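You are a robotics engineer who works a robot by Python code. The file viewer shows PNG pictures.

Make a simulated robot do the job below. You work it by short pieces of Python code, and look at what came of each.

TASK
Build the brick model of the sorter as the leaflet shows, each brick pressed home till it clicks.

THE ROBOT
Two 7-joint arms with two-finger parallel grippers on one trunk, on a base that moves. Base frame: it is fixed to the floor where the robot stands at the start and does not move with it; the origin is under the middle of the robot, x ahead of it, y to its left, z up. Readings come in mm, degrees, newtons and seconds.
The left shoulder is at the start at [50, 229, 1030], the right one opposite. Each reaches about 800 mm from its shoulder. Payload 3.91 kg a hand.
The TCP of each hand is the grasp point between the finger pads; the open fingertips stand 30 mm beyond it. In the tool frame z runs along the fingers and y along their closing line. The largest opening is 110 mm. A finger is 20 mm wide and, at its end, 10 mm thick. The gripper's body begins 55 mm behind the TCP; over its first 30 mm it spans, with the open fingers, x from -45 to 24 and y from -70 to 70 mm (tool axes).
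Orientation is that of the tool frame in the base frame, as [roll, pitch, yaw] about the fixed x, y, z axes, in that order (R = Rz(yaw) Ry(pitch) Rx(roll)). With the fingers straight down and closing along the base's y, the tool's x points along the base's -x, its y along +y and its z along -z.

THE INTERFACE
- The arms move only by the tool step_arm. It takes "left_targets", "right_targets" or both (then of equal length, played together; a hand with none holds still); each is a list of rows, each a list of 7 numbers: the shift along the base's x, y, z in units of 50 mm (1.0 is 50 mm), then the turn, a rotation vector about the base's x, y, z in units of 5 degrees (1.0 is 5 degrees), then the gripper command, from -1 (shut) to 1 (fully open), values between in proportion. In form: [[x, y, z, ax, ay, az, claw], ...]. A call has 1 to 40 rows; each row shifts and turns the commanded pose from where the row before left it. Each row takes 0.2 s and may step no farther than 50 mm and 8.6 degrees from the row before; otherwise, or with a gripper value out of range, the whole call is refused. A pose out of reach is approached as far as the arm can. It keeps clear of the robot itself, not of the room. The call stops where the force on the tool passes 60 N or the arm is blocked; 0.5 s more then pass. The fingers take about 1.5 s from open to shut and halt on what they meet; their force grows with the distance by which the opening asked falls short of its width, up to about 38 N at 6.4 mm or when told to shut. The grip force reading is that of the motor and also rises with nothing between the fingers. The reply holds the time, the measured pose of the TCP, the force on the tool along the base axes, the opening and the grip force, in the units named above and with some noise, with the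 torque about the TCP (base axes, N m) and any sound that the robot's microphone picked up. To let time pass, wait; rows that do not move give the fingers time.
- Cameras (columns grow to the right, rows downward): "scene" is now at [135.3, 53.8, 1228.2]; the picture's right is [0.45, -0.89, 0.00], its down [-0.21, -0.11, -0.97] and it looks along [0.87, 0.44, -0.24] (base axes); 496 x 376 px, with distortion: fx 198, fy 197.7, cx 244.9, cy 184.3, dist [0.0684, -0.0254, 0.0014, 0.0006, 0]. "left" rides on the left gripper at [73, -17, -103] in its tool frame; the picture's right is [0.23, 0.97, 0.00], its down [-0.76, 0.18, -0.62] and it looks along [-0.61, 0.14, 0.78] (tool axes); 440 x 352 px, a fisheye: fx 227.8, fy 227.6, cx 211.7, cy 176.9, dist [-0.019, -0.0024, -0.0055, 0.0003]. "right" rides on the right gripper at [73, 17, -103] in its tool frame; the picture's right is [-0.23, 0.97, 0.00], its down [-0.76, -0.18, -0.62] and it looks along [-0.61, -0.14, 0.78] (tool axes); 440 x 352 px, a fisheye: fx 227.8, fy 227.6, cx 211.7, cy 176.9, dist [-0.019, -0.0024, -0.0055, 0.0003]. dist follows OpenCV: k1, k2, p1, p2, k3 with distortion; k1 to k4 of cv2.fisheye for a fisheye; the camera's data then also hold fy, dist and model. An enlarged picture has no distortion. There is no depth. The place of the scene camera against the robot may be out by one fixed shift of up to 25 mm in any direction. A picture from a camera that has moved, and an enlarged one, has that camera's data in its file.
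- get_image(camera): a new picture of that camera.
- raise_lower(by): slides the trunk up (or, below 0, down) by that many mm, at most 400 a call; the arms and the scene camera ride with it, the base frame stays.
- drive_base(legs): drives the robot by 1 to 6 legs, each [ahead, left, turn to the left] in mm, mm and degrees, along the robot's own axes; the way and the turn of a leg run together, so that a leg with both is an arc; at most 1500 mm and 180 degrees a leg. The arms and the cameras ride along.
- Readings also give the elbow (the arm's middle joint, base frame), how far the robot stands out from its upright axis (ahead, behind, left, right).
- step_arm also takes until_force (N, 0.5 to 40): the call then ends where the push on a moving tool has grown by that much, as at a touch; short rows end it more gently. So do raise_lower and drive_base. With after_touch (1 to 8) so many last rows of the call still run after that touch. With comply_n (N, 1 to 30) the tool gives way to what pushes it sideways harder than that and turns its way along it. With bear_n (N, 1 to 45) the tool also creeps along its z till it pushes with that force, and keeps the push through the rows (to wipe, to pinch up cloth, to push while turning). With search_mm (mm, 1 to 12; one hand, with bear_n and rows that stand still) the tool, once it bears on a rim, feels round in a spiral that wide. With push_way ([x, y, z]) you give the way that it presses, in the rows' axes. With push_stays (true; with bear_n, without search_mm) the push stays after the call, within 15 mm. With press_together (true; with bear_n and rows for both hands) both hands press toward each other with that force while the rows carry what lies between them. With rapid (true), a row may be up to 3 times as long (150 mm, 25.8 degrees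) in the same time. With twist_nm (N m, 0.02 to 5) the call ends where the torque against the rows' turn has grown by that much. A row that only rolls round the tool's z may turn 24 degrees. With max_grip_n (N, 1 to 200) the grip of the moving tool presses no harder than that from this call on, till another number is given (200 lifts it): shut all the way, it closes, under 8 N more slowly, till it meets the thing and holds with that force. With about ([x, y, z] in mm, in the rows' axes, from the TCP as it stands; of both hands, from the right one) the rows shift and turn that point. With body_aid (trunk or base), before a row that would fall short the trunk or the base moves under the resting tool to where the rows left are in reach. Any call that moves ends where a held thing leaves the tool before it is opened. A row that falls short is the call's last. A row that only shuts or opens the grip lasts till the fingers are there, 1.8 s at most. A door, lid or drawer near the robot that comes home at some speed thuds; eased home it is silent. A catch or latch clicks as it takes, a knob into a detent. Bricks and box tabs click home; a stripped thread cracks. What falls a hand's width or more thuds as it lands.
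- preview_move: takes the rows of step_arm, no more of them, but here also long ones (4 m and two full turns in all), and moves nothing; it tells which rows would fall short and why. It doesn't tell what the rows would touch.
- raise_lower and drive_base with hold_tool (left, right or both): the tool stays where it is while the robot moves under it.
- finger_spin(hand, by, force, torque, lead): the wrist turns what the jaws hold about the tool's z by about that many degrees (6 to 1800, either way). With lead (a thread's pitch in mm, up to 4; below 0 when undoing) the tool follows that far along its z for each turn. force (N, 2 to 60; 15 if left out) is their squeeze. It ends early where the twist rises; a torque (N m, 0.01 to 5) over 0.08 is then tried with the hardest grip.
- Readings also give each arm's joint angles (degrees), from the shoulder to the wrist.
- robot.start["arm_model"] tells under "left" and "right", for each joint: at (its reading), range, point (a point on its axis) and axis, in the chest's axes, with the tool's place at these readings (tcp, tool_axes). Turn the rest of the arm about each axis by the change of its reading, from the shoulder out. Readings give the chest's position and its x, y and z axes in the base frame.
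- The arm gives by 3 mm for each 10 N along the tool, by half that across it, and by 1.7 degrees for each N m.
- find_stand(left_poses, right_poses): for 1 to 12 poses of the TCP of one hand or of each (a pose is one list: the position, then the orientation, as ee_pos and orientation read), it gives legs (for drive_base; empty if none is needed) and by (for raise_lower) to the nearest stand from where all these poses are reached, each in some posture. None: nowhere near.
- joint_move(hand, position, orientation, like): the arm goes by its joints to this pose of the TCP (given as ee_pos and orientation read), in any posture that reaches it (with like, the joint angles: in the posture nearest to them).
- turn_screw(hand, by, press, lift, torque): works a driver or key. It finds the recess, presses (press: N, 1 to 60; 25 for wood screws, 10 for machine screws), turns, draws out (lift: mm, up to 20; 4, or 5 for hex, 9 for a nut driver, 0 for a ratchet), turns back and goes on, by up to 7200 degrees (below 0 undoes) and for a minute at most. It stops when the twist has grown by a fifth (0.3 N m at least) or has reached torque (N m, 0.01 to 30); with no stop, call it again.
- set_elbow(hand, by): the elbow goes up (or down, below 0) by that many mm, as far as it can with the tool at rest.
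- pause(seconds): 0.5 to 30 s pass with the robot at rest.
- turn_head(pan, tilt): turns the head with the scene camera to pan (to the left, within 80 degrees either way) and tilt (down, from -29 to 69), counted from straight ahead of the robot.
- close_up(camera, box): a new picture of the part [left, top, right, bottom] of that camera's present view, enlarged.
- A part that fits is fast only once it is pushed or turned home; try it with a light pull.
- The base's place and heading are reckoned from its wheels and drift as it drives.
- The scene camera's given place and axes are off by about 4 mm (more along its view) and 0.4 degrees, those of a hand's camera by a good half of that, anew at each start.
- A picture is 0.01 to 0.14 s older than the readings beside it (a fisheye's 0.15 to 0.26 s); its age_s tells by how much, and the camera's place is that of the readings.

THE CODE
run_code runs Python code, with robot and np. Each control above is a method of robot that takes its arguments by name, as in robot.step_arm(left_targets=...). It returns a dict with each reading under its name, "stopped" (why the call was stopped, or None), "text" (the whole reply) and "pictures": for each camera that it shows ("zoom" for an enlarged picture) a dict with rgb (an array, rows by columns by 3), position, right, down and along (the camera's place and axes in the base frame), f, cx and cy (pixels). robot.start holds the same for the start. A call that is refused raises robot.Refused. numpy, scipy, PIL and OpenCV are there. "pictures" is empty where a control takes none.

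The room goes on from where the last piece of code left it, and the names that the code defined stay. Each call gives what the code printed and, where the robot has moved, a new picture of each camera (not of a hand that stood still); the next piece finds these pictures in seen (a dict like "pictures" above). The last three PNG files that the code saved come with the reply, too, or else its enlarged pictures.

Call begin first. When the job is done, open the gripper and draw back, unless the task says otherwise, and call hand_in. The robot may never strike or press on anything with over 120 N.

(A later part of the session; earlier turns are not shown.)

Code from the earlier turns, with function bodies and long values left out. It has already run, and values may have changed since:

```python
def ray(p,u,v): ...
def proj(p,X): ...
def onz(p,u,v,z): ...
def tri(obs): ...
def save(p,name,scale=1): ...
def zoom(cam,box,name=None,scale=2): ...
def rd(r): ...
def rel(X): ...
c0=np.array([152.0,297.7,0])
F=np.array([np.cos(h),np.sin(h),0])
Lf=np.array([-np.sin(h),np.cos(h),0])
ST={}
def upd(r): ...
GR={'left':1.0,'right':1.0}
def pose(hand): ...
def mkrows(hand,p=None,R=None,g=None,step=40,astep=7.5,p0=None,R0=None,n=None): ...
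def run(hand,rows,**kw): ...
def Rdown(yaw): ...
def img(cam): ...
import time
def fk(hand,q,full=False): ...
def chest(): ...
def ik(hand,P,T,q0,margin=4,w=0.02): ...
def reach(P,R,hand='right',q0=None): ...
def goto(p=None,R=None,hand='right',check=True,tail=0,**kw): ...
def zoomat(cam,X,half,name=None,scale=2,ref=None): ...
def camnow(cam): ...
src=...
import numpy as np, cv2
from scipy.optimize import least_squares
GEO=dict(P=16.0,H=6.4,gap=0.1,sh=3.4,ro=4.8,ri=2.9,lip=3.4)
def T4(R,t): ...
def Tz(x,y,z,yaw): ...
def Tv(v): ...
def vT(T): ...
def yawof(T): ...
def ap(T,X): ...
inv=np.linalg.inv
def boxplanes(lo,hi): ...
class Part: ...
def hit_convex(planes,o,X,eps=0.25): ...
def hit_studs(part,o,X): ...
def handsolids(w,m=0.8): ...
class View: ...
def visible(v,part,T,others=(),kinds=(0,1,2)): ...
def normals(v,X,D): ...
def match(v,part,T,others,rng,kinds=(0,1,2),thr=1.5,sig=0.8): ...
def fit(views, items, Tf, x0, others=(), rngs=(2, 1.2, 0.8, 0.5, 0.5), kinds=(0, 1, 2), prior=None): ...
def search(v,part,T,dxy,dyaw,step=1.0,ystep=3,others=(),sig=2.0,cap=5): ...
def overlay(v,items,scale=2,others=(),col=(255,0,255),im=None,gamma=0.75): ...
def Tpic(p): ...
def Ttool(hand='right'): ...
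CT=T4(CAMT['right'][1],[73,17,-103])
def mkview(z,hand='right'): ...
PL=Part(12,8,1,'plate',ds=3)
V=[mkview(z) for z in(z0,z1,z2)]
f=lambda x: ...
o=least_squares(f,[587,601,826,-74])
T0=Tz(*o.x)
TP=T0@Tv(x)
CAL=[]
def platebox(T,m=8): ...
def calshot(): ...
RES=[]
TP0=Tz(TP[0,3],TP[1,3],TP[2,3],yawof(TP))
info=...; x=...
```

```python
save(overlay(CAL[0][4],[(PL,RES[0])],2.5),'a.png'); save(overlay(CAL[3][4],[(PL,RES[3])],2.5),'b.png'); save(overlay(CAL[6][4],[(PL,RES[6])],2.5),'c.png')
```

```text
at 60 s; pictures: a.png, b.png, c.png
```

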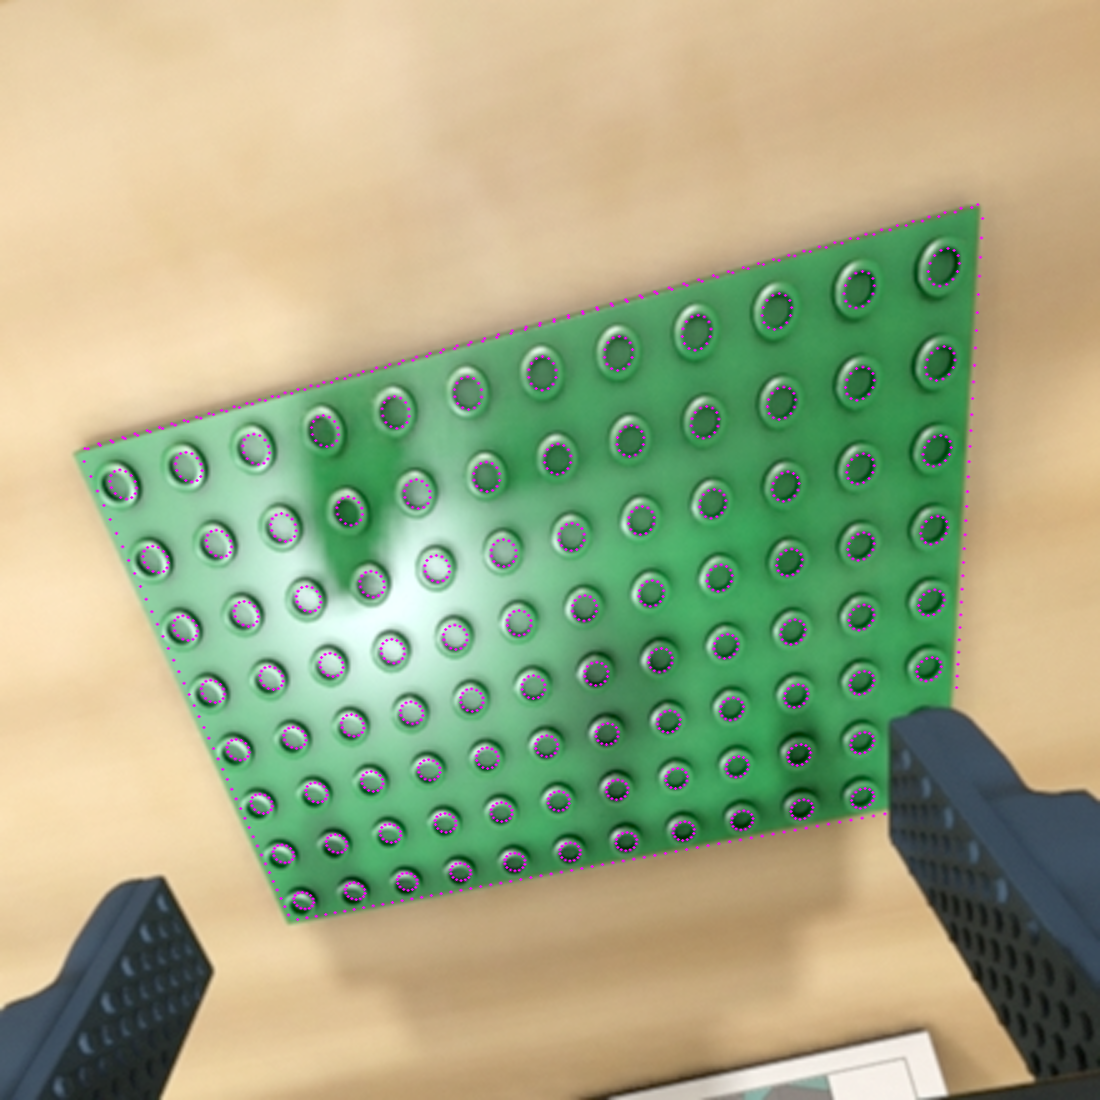

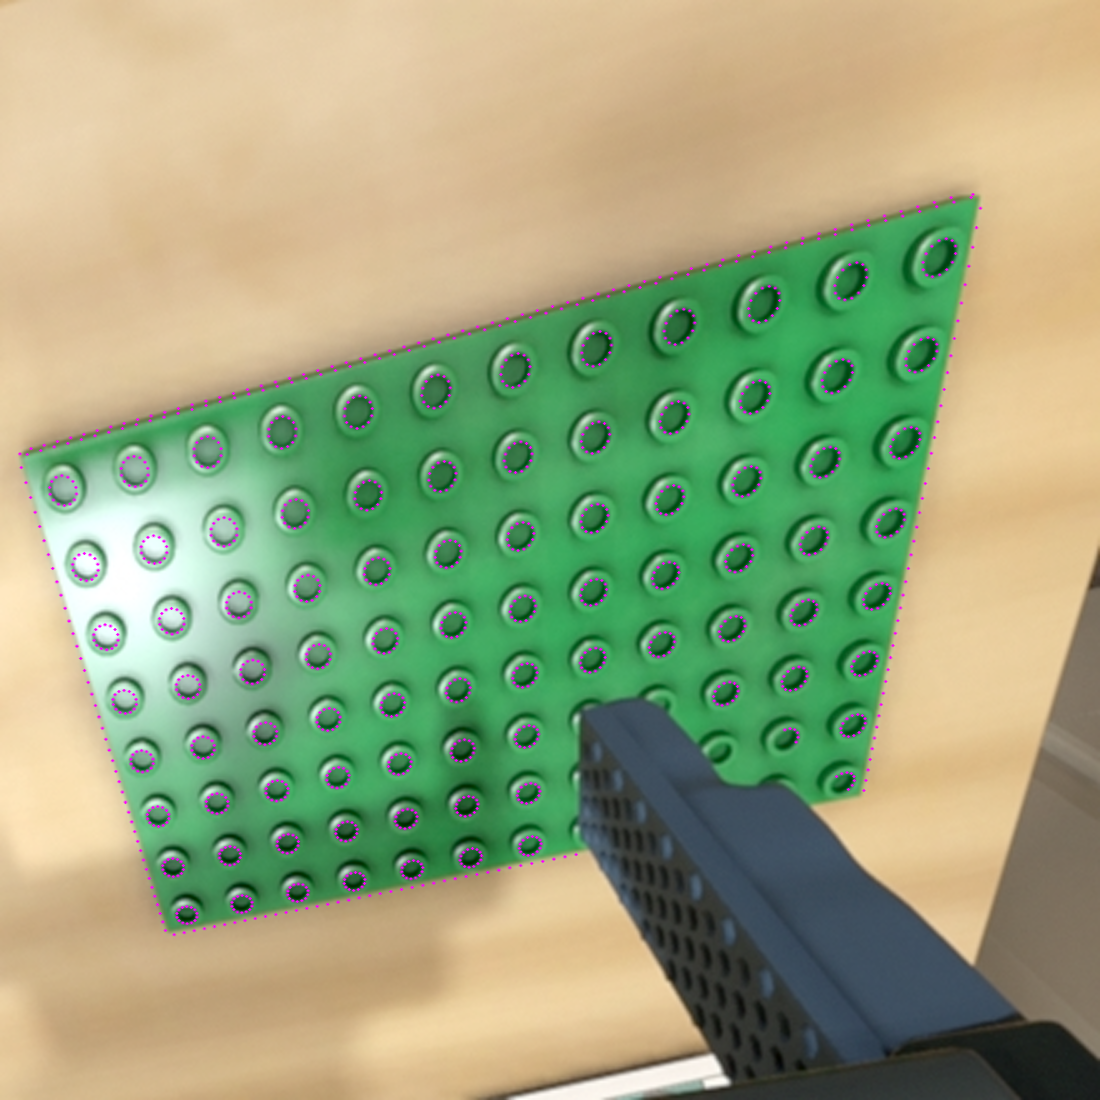

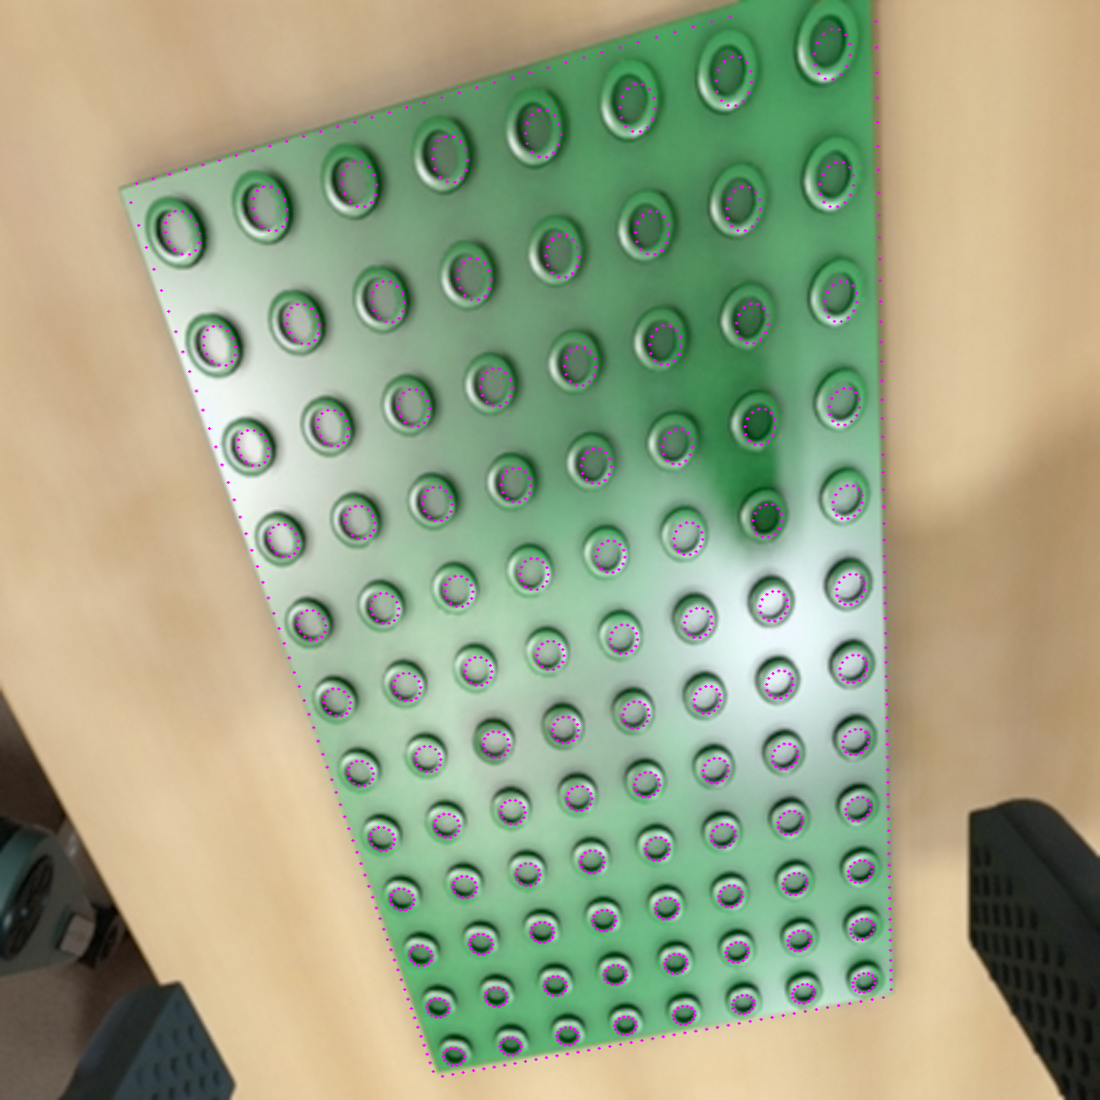

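```python
r=goto([560,560,880],Rdown(16)); upd(robot.pause(seconds=0.6))
TP0=Tz(591,608.5,799,-74.3)
VV=[]
for pt in [(-80,-48,8),(80,-48,8),(80,48,8),(0,0,8),(0,48,8)]:
    VV.append(mkview(zoomat('right',ap(TP0,np.array(pt,float)),42)))
GEO['sh']=4.5; PL=Part(12,8,1,'plate',ds=2)
x,info=fit(VV,[(PL,np.eye(4))],lambda x:TP0@Tv(x),np.zeros(6),rngs=(3,2,1.2,.8),kinds=(0,)); print(x,info)
x,info=fit(VV,[(PL,np.eye(4))],lambda x:TP0@Tv(x),x,rngs=(.8,.5,.4),kinds=(0,2)); print(x,info)
T=TP0@Tv(x)
save(np.vstack([np.hstack([overlay(v,[(PL,T)],1.5) for v in VV[:2]]),np.hstack([overlay(v,[(PL,T)],1.5) for v in VV[2:4]])]),'a.png')
for sh in (3.6,4.0,4.5,5.0):
  for ri in (2.9,3.05):
    for gap in (0.05,0.2):
        GEO.update(sh=sh,ri=ri,gap=gap); P_=Part(12,8,1,'plate',ds=2)
        x2,info=fit(VV,[(P_,np.eye(4))],lambda x:T@Tv(x),[0,0,4.5-sh,0,0,0],rngs=(.6,.5),kinds=(0,2)); print(sh,ri,gap,x2,info)
```

```text
[-2.27 -0.49  1.39 -0.46 -2.71  0.01] {'n': 142, 'inl': 0.85, 'med': 0.034}
[-1.75 -0.24  1.08 -0.3  -1.97  0.11] {'n': 518, 'inl': 0.78, 'med': 0.138}
3.6 2.9 0.05 [0.1  0.35 0.29 0.43 0.48 0.1 ] {'n': 630, 'inl': 0.65, 'med': 0.174}
3.6 2.9 0.2 [ 0.17  0.3   0.15  0.06  0.18 -0.1 ] {'n': 663, 'inl': 0.72, 'med': 0.156}
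3.6 3.05 0.05 [0.16 0.47 0.08 0.31 0.43 0.02] {'n': 649, 'inl': 0.68, 'med': 0.173}
3.6 3.05 0.2 [ 0.22  0.36  0.1   0.08  0.26 -0.08] {'n': 679, 'inl': 0.69, 'med': 0.151}
4.0 2.9 0.05 [ 0.14  0.29 -0.17 -0.02  0.2  -0.03] {'n': 656, 'inl': 0.67, 'med': 0.17}
4.0 2.9 0.2 [ 0.22  0.11  0.07 -0.04  0.25 -0.03] {'n': 666, 'inl': 0.69, 'med': 0.166}
4.0 3.05 0.05 [ 0.17  0.35 -0.21  0.    0.25 -0.03] {'n': 660, 'inl': 0.68, 'med': 0.157}
4.0 3.05 0.2 [ 0.27  0.21  0.   -0.06  0.32 -0.09] {'n': 672, 'inl': 0.7, 'med': 0.169}
4.5 2.9 0.05 [ 0.23  0.   -0.21  0.13  0.36  0.04] {'n': 659, 'inl': 0.7, 'med': 0.166}
4.5 2.9 0.2 [ 0.29 -0.13  0.02  0.03  0.35  0.01] {'n': 671, 'inl': 0.68, 'med': 0.173}
4.5 3.05 0.05 [ 0.26  0.04 -0.26  0.07  0.41  0.04] {'n': 651, 'inl': 0.69, 'med': 0.164}
4.5 3.05 0.2 [ 0.34 -0.05 -0.03  0.02  0.42  0.01] {'n': 667, 'inl': 0.68, 'med': 0.173}
5.0 2.9 0.05 [ 0.3  -0.14 -0.34  0.06  0.42  0.05] {'n': 667, 'inl': 0.68, 'med': 0.168}
5.0 2.9 0.2 [ 0.35 -0.25 -0.16  0.07  0.38  0.04] {'n': 664, 'inl': 0.66, 'med': 0.169}
5.0 3.05 0.05 [ 0.34 -0.07 -0.37  0.12  0.49  0.06] {'n': 651, 'inl': 0.69, 'med': 0.164}
5.0 3.05 0.2 [ 0.41 -0.19 -0.27  0.1   0.42  0.06] {'n': 673, 'inl': 0.66, 'med': 0.18}
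at 62 s; pictures: scene, right, a.png
```

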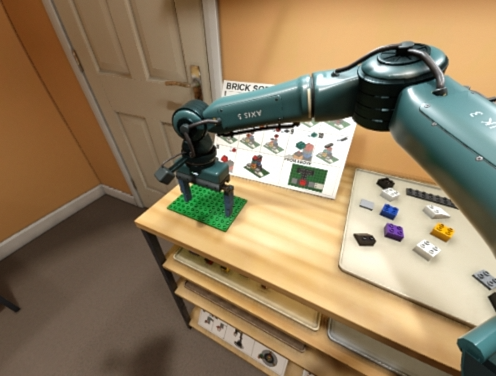

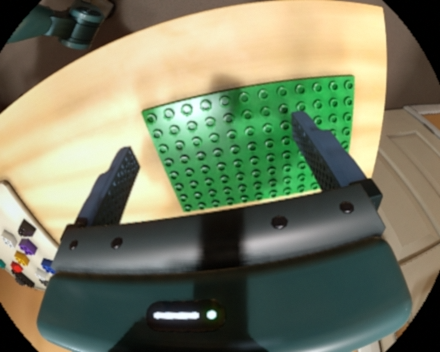

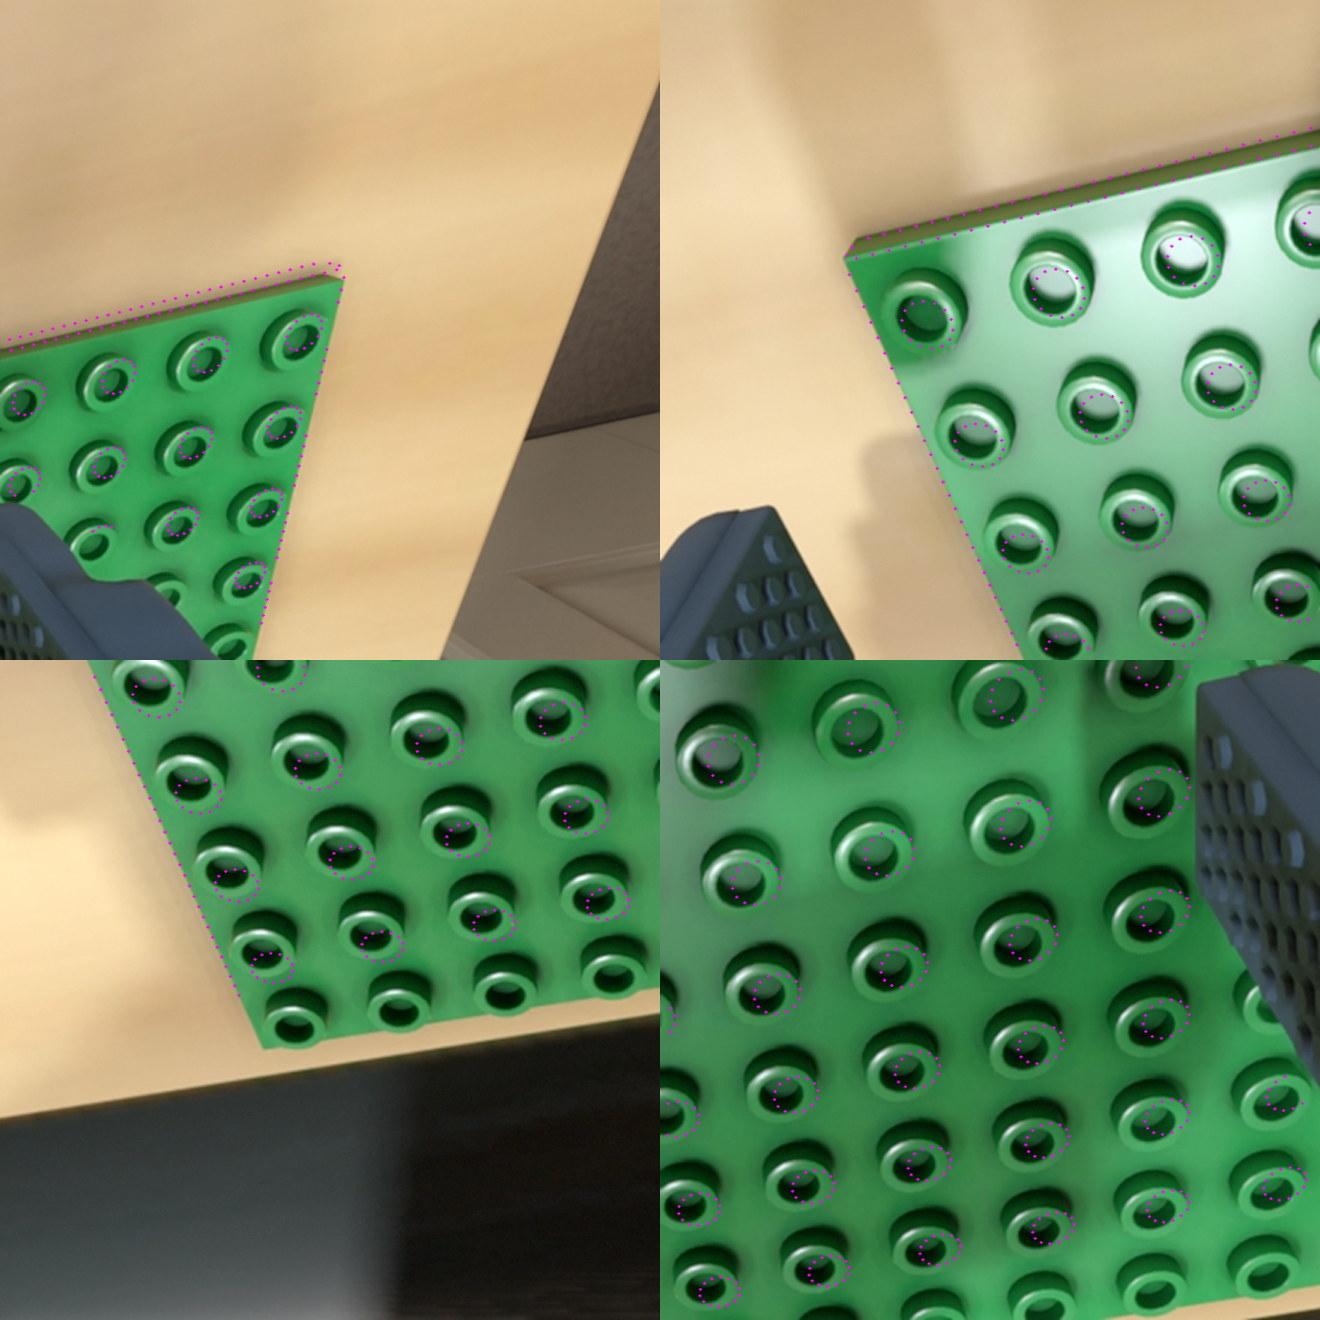

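```python
src=src.replace("""(-np.sin(t),np.cos(t),0));K.append(2)
""","""(-np.sin(t),np.cos(t),0));K.append(2)
                X.append((x+G['rt']*np.cos(t),y+G['rt']*np.sin(t),h+G['st']));D.append((-np.sin(t),np.cos(t),0));K.append(3)
                X.append((x+G['ro']*np.cos(t),y+G['ro']*np.sin(t),h+.02));D.append((-np.sin(t),np.cos(t),0));K.append(4)
""").replace("sh=3.4,ro=4.8,ri=2.9","sh=4.5,st=4.0,rt=4.6,ro=4.7,ri=2.9").replace("kinds=(0,1,2)","kinds=(0,1,2,3,4)")
src=src.replace("""&~hit_studs(part,ol,part.X)
""","""&~(hit_studs(part,ol,part.X)&(part.K<2))
    dd=ol-part.X; dd/=np.linalg.norm(dd,axis=1,keepdims=True); fc=dd[:,0]*part.D[:,1]-dd[:,1]*part.D[:,0]
    ok&=~((part.K==3)&(fc>0.0))&~((part.K==4)&(fc<0.08))
""")
src+=r'''
def search3(views,items,T,d=3,dz=3,step=0.7,others=(),sig=1.5,cap=6,nmax=500):
    g=np.arange(-d,d+.01,step); O=np.stack(np.meshgrid(g,g,np.arange(-dz,dz+.01,step)),-1).reshape(-1,3); S=np.zeros(len(O)); N=0
    for v in views:
        XX=[];DD=[]
        for i,(p,Tl) in enumerate(items):
            Ta=T@Tl; oth=list(others)+[(q,T@Tq) for k,(q,Tq) in enumerate(items) if k!=i]
            idx=np.where(visible(v,p,Ta,oth))[0]; XX.append(ap(Ta,p.X[idx])); DD.append(p.D[idx]@Ta[:3,:3].T)
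        X=np.vstack(XX);D=np.vstack(DD)
        if not len(X): continue
        if len(X)>nmax: k=np.random.RandomState(0).choice(len(X),nmax,False);X=X[k];D=D[k]
        uv,n=normals(v,X,D); sc=v.f/np.median((X-v.T[:3,3])@v.T[:3,2]); sg=round(max(.8,sc*step*.4),1)
        S+=np.minimum(v.G(v.pr(X[None]+O[:,None]),np.broadcast_to(n,(len(O),*n.shape)),sg),cap).sum(1); N+=len(X)
    k=S.argmax(); Tb=T.copy(); Tb[:3,3]+=O[k]; return S[k]/N,Tb
'''
exec(src); VV=[View(dict(rgb=v.rgb,f=v.f,cx=v.cx,cy=v.cy),v.T,v.Ttool,v.w) for v in VV]
PL=Part(12,8,1,'plate',ds=2); I4=np.eye(4)
t=time.time(); s,T=search3(VV,[(PL,I4)],TP0,4,4); print(s,vT(T),time.time()-t)
x,info=fit(VV,[(PL,I4)],lambda x:T@Tv(x),np.zeros(6),rngs=(.8,.6,.5,.4)); print(x,info); T=T@Tv(x)
save(np.vstack([np.hstack([overlay(v,[(PL,T)],1.5) for v in VV[:2]]),np.hstack([overlay(v,[(PL,T)],1.5) for v in VV[2:4]])]),'a.png')
```

```text
5.224347484778304 [591.2 608.7 799.9   0.    0.  -74.3] 2.151961088180542
[-0.09  0.33 -0.54 -0.25  0.04  0.02] {'n': 2189, 'inl': 0.9, 'med': 0.107}
at 62 s; pictures: a.png
```

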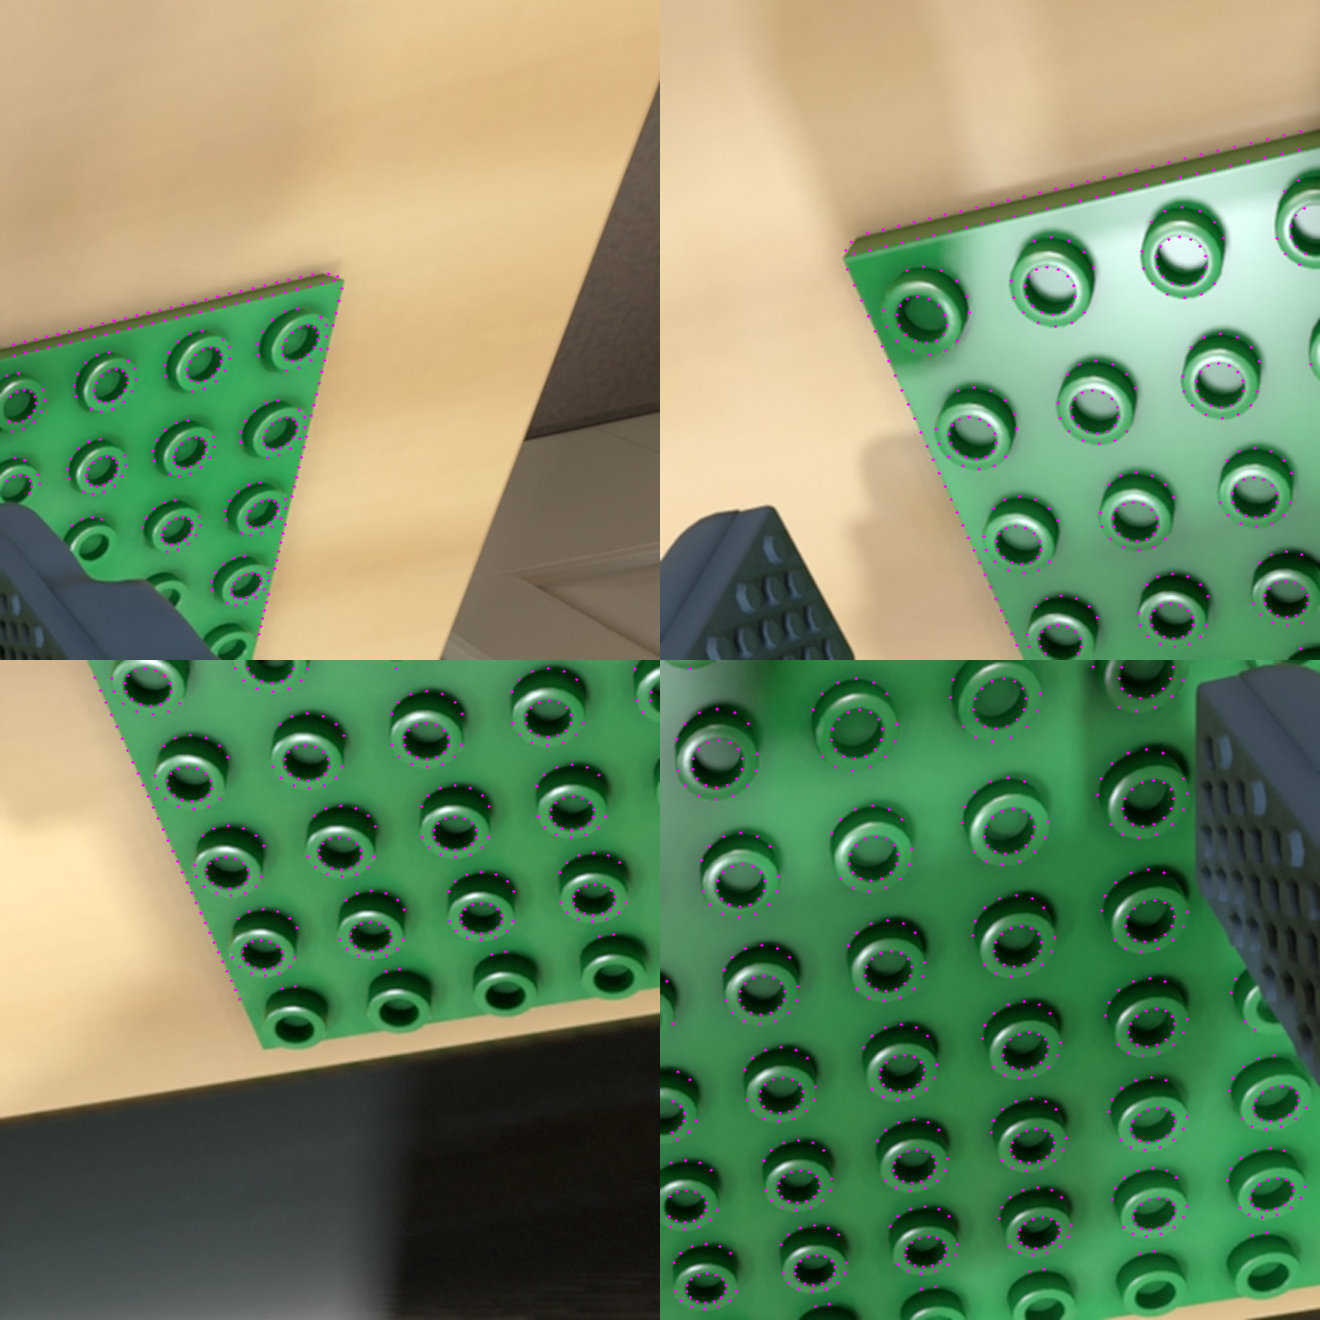

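```python
def geofit(views,T):
    keys=['sh','st','rt','ro','ri','gap','H']; base=dict(GEO); P0=Part(12,8,1,'plate',ds=2); J=[]
    for k in keys:
        GEO[k]+=.01; J.append((Part(12,8,1,'plate',ds=2).X-P0.X)/.01); GEO.update(base)
    J=np.array(J); M=[(v,)+match(v,P0,T,(),.5) for v in views]
    def res(x):
        X=ap(T@Tv(x[:6]),P0.X+np.tensordot(x[6:],J,1))
        return np.concatenate([((v.pr(X[idx])-uv)*n).sum(1)/sc*w for v,idx,uv,n,w,sc in M]+[x[6:]*.05])
    o=least_squares(res,np.zeros(13),loss='cauchy',f_scale=.1)
    for k,d in zip(keys,o.x[6:]): GEO[k]=round(base[k]+d,3)
    return T@Tv(o.x[:6]),np.median(np.abs(o.fun))
for i in range(3):
    T,m=geofit(VV,T); print(vT(T),m,GEO)
```

```text
[591.39 608.83 799.74  -0.22   0.23 -74.29] 0.05088369341632105 {'P': 16.0, 'H': np.float64(6.357), 'gap': np.float64(0.322), 'sh': np.float64(4.123), 'st': np.float64(4.29), 'rt': np.float64(4.51), 'ro': np.float64(4.669), 'ri': np.float64(2.942), 'lip': 3.4}
[591.39 608.83 799.71  -0.22   0.23 -74.29] 0.051214673960999456 {'P': 16.0, 'H': np.float64(6.409), 'gap': np.float64(0.336), 'sh': np.float64(4.099), 'st': np.float64(4.257), 'rt': np.float64(4.526), 'ro': np.float64(4.679), 'ri': np.float64(2.947), 'lip': 3.4}
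[591.39 608.83 799.7   -0.22   0.23 -74.29] 0.05087706453547699 {'P': 16.0, 'H': np.float64(6.418), 'gap': np.float64(0.337), 'sh': np.float64(4.095), 'st': np.float64(4.25), 'rt': np.float64(4.528), 'ro': np.float64(4.68), 'ri': np.float64(2.947), 'lip': 3.4}
at 62 s; pictures: none, as the robot has not moved
```

```python
GEO.update(H=6.4,gap=.3,sh=4.1,st=4.2,rt=4.53,ro=4.68,ri=2.95); PL=Part(12,8,1,'plate',ds=2)
TP0=Tz(591.4,608.8,799.7,-74.3); OBS=[]
for z,Tt,q,ch,v in CAL:
    v=View(z,v.T,v.Ttool,v.w)
    s,T=search3([v],[(PL,I4)],TP0,4.2,4.2)
    x,info=fit([v],[(PL,I4)],lambda x:T@Tv(x),np.zeros(6),rngs=(1,.8,.6,.6,.5)); T=T@Tv(x)
    OBS.append((v.T,Tt,q,ch,inv(v.T)@T)); print(round(s,2),vT(T),info)
def res(x):
    TPp=TP0@Tv(x[:6]); r=[]
    for Tc,Tt,q,ch,CP in OBS:
        CP=CP.copy(); CP[:3,3]*=1+x[12]/100
        E=inv(Tc)@TPp@inv(CP)@inv(Tv(x[6:12])); e=vT(E); r+=[*e[:3]/.8,*e[3:]/.07]
    return np.r_[r,x[6:9]/2,x[9:12]/.3]
o=least_squares(res,np.zeros(13)); sd=np.sqrt(np.diag(inv(o.jac.T@o.jac))); print(o.x,'\n',sd); print(o.fun[:66].reshape(-1,6)*[.8,.8,.8,.07,.07,.07])
```

```text
5.05 [590.73 607.92 799.11  -0.49   0.24 -74.39] {'n': 2570, 'inl': 0.62, 'med': 0.175}
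5.18 [592.06 607.85 799.19  -0.54   0.44 -74.38] {'n': 2663, 'inl': 0.56, 'med': 0.201}
5.16 [591.45 608.55 798.69  -0.26   0.14 -74.34] {'n': 2630, 'inl': 0.74, 'med': 0.139}
5.18 [590.72 607.87 798.07  -0.44   0.31 -74.3 ] {'n': 2347, 'inl': 0.72, 'med': 0.132}
5.05 [591.17 607.34 799.53  -0.4    0.23 -74.32] {'n': 2503, 'inl': 0.63, 'med': 0.168}
5.02 [590.45 608.95 798.37  -0.27   0.68 -74.27] {'n': 2561, 'inl': 0.5, 'med': 0.252}
5.17 [590.45 610.29 798.03   0.3    0.45 -74.32] {'n': 2442, 'inl': 0.65, 'med': 0.177}
5.06 [590.18 612.65 798.75   0.66   0.02 -74.32] {'n': 2572, 'inl': 0.41, 'med': 0.346}
4.93 [593.59 610.29 797.17   0.35  -0.54 -74.35] {'n': 2543, 'inl': 0.47, 'med': 0.272}
5.1 [590.27 610.57 800.33  -0.16   0.72 -74.34] {'n': 2554, 'inl': 0.51, 'med': 0.245}
4.74 [592.38 607.95 798.43  -0.87  -0.11 -74.34] {'n': 2609, 'inl': 0.49, 'med': 0.255}
[-0.78  1.02 -2.29 -0.   -0.07 -0.08  1.18 -1.56 -1.38 -0.56  0.06  0.1   0.86] 
 [0.32 0.33 2.79 0.02 0.02 0.26 0.44 1.34 1.61 0.02 0.17 0.2  0.76]
[[-0.03  0.46  0.83  0.09  0.06 -0.03]
 [ 0.42 -1.58 -1.06 -0.09 -0.02 -0.07]
 [-0.02  0.5   0.28  0.29 -0.06 -0.05]
 [-0.03  0.87 -0.04  0.07 -0.06 -0.01]
 [ 0.98  0.12  1.28  0.14 -0.03 -0.01]
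 [-0.5  -0.51 -0.62 -0.1   0.09  0.16]
 [-0.07  0.21 -0.78  0.01  0.02  0.03]
 [ 1.58 -0.34 -0.34 -0.08  0.01  0.03]
 [-0.65  1.53 -1.02 -0.02 -0.09 -0.09]
 [-1.23 -0.92  1.62 -0.14  0.06  0.04]
 [-0.25 -0.61 -0.34 -0.19  0.02  0.01]]
at 62 s; pictures: none, as the robot has not moved
```

```python
z,Tt,q,ch,v=CAL[7]; v=View(z,v.T,v.Ttool,v.w); T=v.T@OBS[7][4]; print(v.f,v.cx,v.cy)
im=overlay(v,[(PL,T)],3); save(im,'a.png')
idx,uv,n,w,sc=match(v,PL,T,(),.5); r=((v.pr(ap(T,PL.X[idx]))-uv)*n).sum(1)/sc
for k in range(5): m=PL.K[idx]==k; print(k,m.sum(),r[m].mean(),r[m].std())
```

```text
307.4 197.2 410.7
0 306 0.0396905139997012 0.25440824953546015
code34:5: RuntimeWarning: Mean of empty slice.
  for k in range(5): m=PL.K[idx]==k; print(k,m.sum(),r[m].mean(),r[m].std())
numpy/_core/_methods.py:144: RuntimeWarning: invalid value encountered in scalar divide
  ret = ret.dtype.type(ret / rcount)
numpy/_core/_methods.py:222: RuntimeWarning: Degrees of freedom <= 0 for slice
  ret = _var(a, axis=axis, dtype=dtype, out=out, ddof=ddof,
numpy/_core/_methods.py:180: RuntimeWarning: invalid value encountered in divide
  arrmean = um.true_divide(arrmean, div, out=arrmean,
numpy/_core/_methods.py:214: RuntimeWarning: invalid value encountered in scalar divide
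  ret = ret.dtype.type(ret / rcount)
1 0 nan nan
2 1164 -0.20239804879233306 0.5917648024294571
3 632 0.0861824417957343 0.6090359743855811
4 470 -0.15304626995875406 0.43888211627459867
at 62 s; pictures: a.png
```

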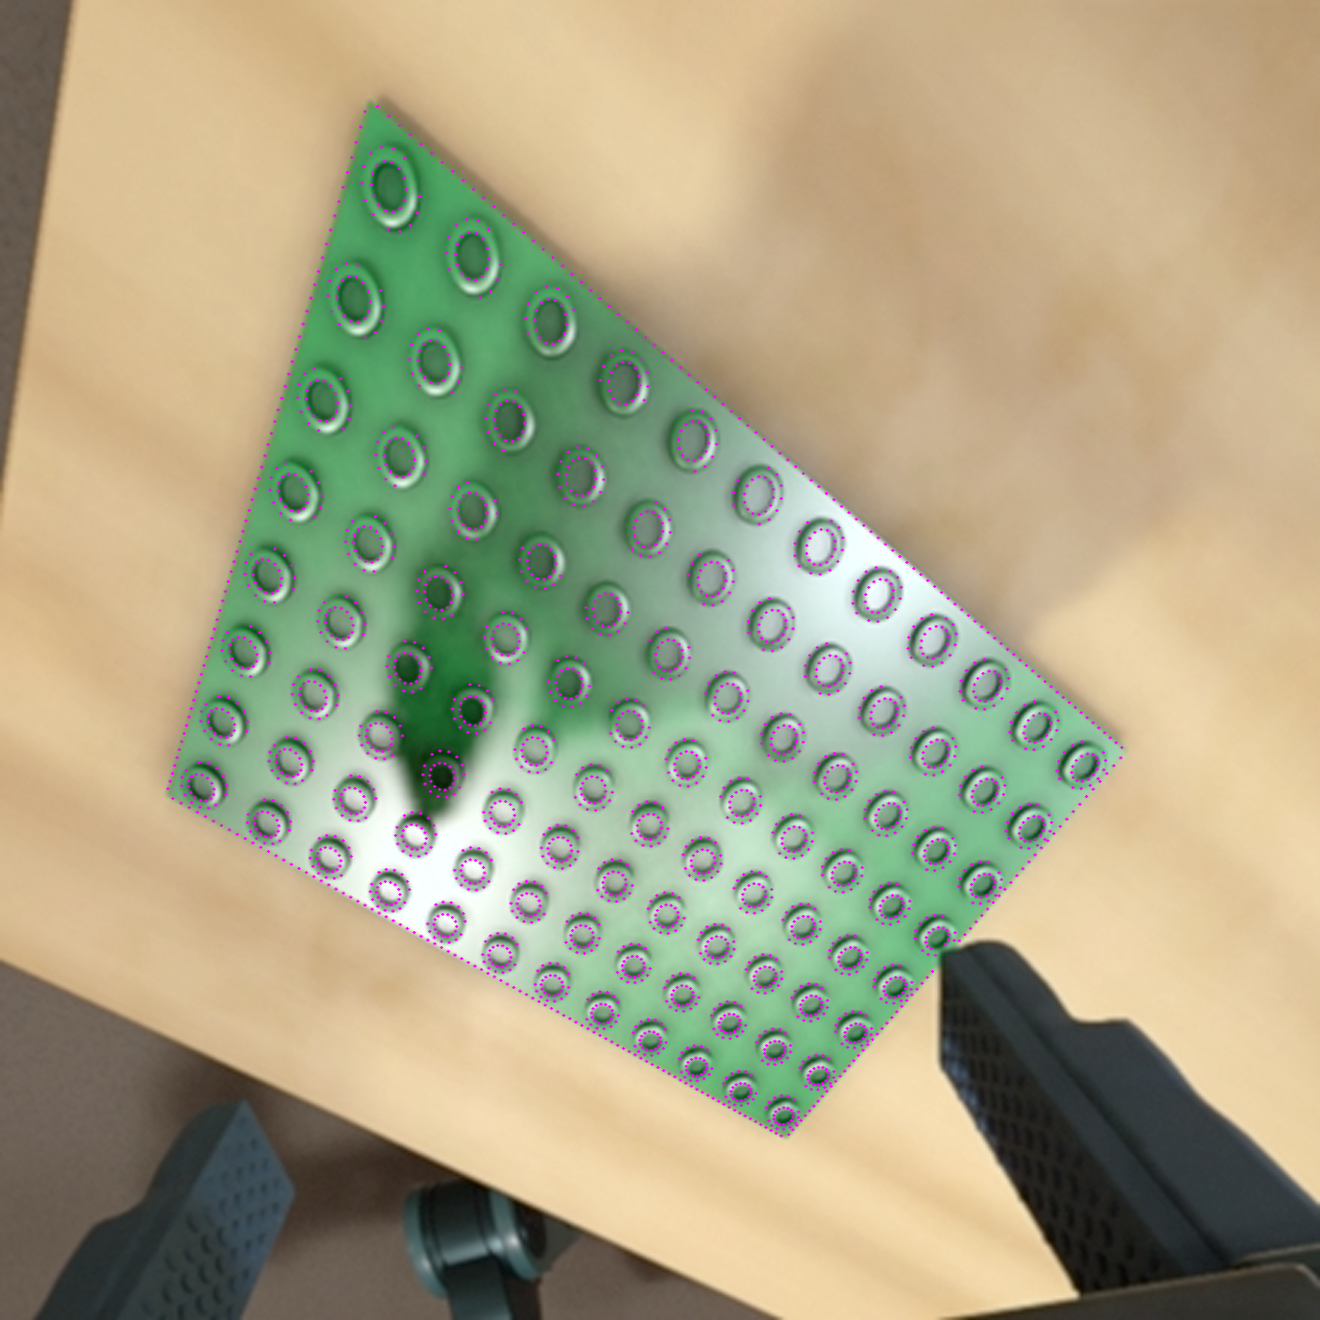

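```python
o=least_squares(lambda x:res(np.r_[x,0]),np.zeros(12)); print(o.x)
CORR=Tv(o.x[6:12]); TP=TP0@Tv(o.x[:6]); TP=Tz(*TP[:3,3],yawof(TP)); print(vT(TP))
def mkview(z,hand='right'):
    Tc=Tpic(z)
    return View(z,Tc@CORR,Tc@inv(CT),ST[hand+'_gripper_width'])
def gcmd(w): return float(np.clip(w/55-1,-1,1))
def grip(w,hand='right',**kw):
    GR[hand]=gcmd(w); return run(hand,[[0,0,0,0,0,0,GR[hand]]],**kw)
def settle(t=0.6): return upd(robot.pause(seconds=t))
grip(44); settle(); print(ST['right_gripper_width'])
v=mkview(zoomat('right',ap(Ttool(),np.array([0,0,20.])),52)); vf=v
def drawfingers(v,im,scale):
    for sg in(1,-1):
        y=sg*v.w/2
        P=np.array([[10,y,-20],[10,y,30],[-10,y,30],[-10,y,-20]],float)
        uv=(v.pr(ap(v.Ttool,P))+.5)*scale-.5
        cv2.polylines(im,[np.round(uv*16).astype(np.int32)],False,(255,255,0),1,cv2.LINE_AA,4)
    return im
save(drawfingers(v,overlay(v,[],2.5,gamma=.6),2.5),'a.png')
```

```text
[-0.71  0.89 -0.13 -0.   -0.07 -0.08  1.2  -1.06 -1.   -0.56  0.06  0.1 ]
[592.06 609.73 799.57   0.     0.   -74.38]
44.8
at 64 s; pictures: scene, right, a.png
```

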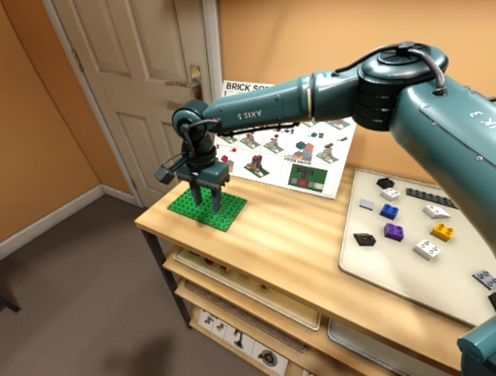

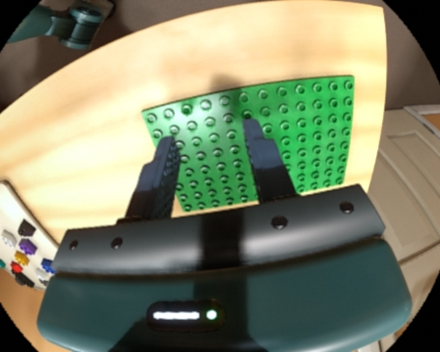

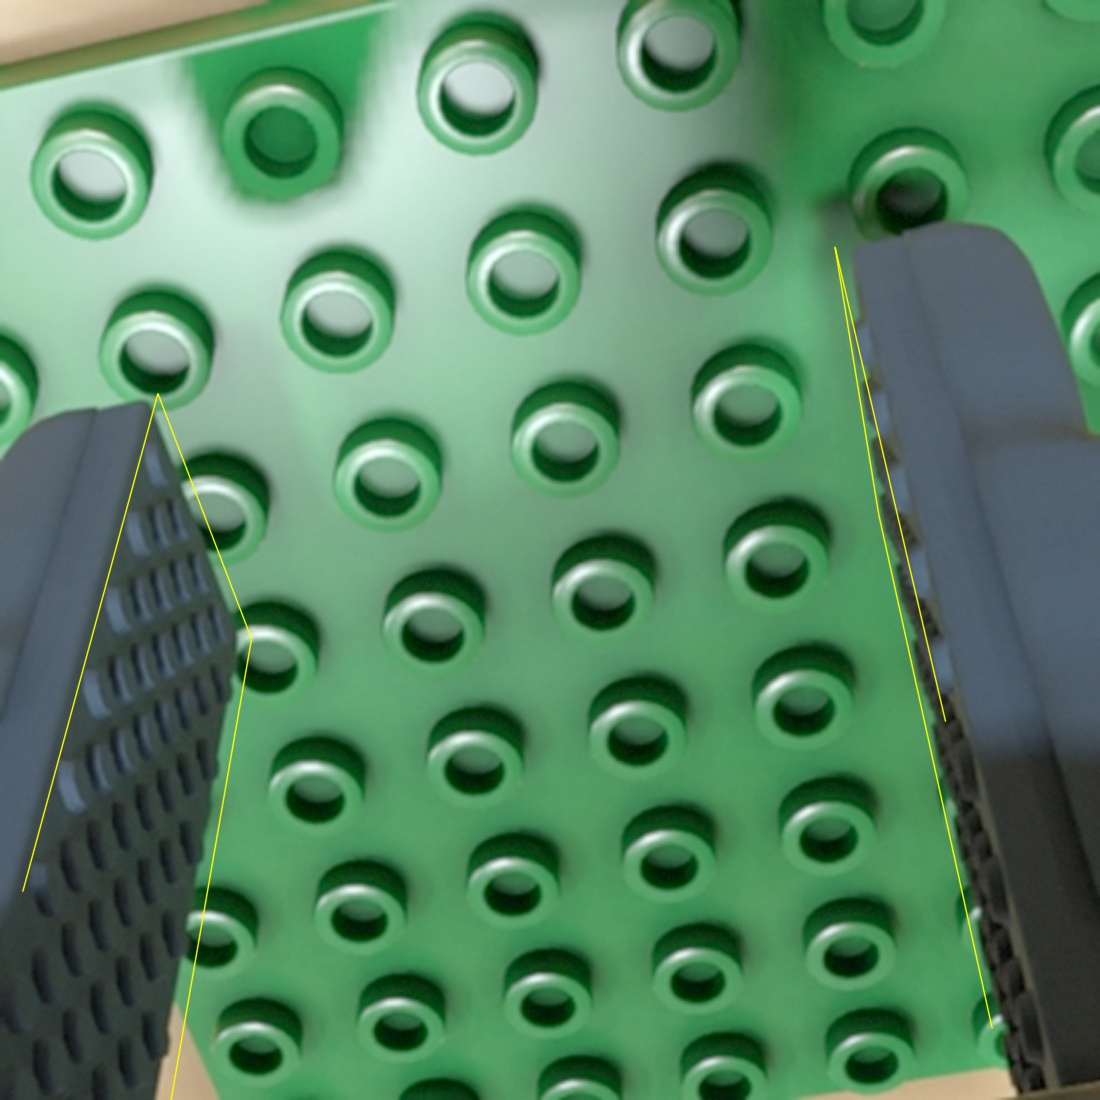

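```python
def W(d,l,z): return c0+F*d+Lf*l+[0,0,z]
GR['right']=1
r=goto([560,560,960],Rdown(16))
r=goto(W(540,-150,980),Rdown(0))
r=goto(W(640,-430,980),Rdown(-5)); settle(); print(r['text'])
vs=mkview(zoom('right',[60,0,380,200],'a.png',2.8))
```

```text
t: 69.2
left_ee_pos: [111.3, 574.1, 1176.3]
left_orientation: [179.9, 0.0, 111.3]
left_contact_force: [-0.7, 0.9, 0.8]
left_moment: [0.03, 0.01, 0.01]
left_gripper_width: 110.1
left_grip_force: 0.0
left_joint angles: [-3.2, 121.0, 40.2, 107.9, 133.1, -109.1, -92.3]
left_elbow: [-139.2, 446.5, 1256.1]
right_ee_pos: [890.5, 67.3, 980.9]
right_orientation: [-179.6, 0.1, 175.3]
right_contact_force: [-0.8, 0.5, 0.0]
right_moment: [0.0, 0.01, -0.01]
right_gripper_width: 110.0
right_grip_force: 0.0
right_joint angles: [111.1, 110.4, -87.4, 101.1, -93.4, 113.6, -124.2]
right_elbow: [700.1, -131.3, 1053.2]
right joints allow a turn about the tool's z of: [290.0, -40.0]
trunk travel left (down, up): [-300.0, 203.0]
robot x, y, heading: [253.3, 151.4, 61.4]
stands out: [365.0, 295.0, 562.0, 643.0]
chest position: [254.6, 148.2, 1084.7]
chest axes: [[0.4794, 0.8776, -0.0001], [-0.8776, 0.4794, -0.0001], [0.0, 0.0001, 1.0]]
head pan, tilt: [-20.1, 37.9]
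at 70 s; pictures: scene, right, a.png
```

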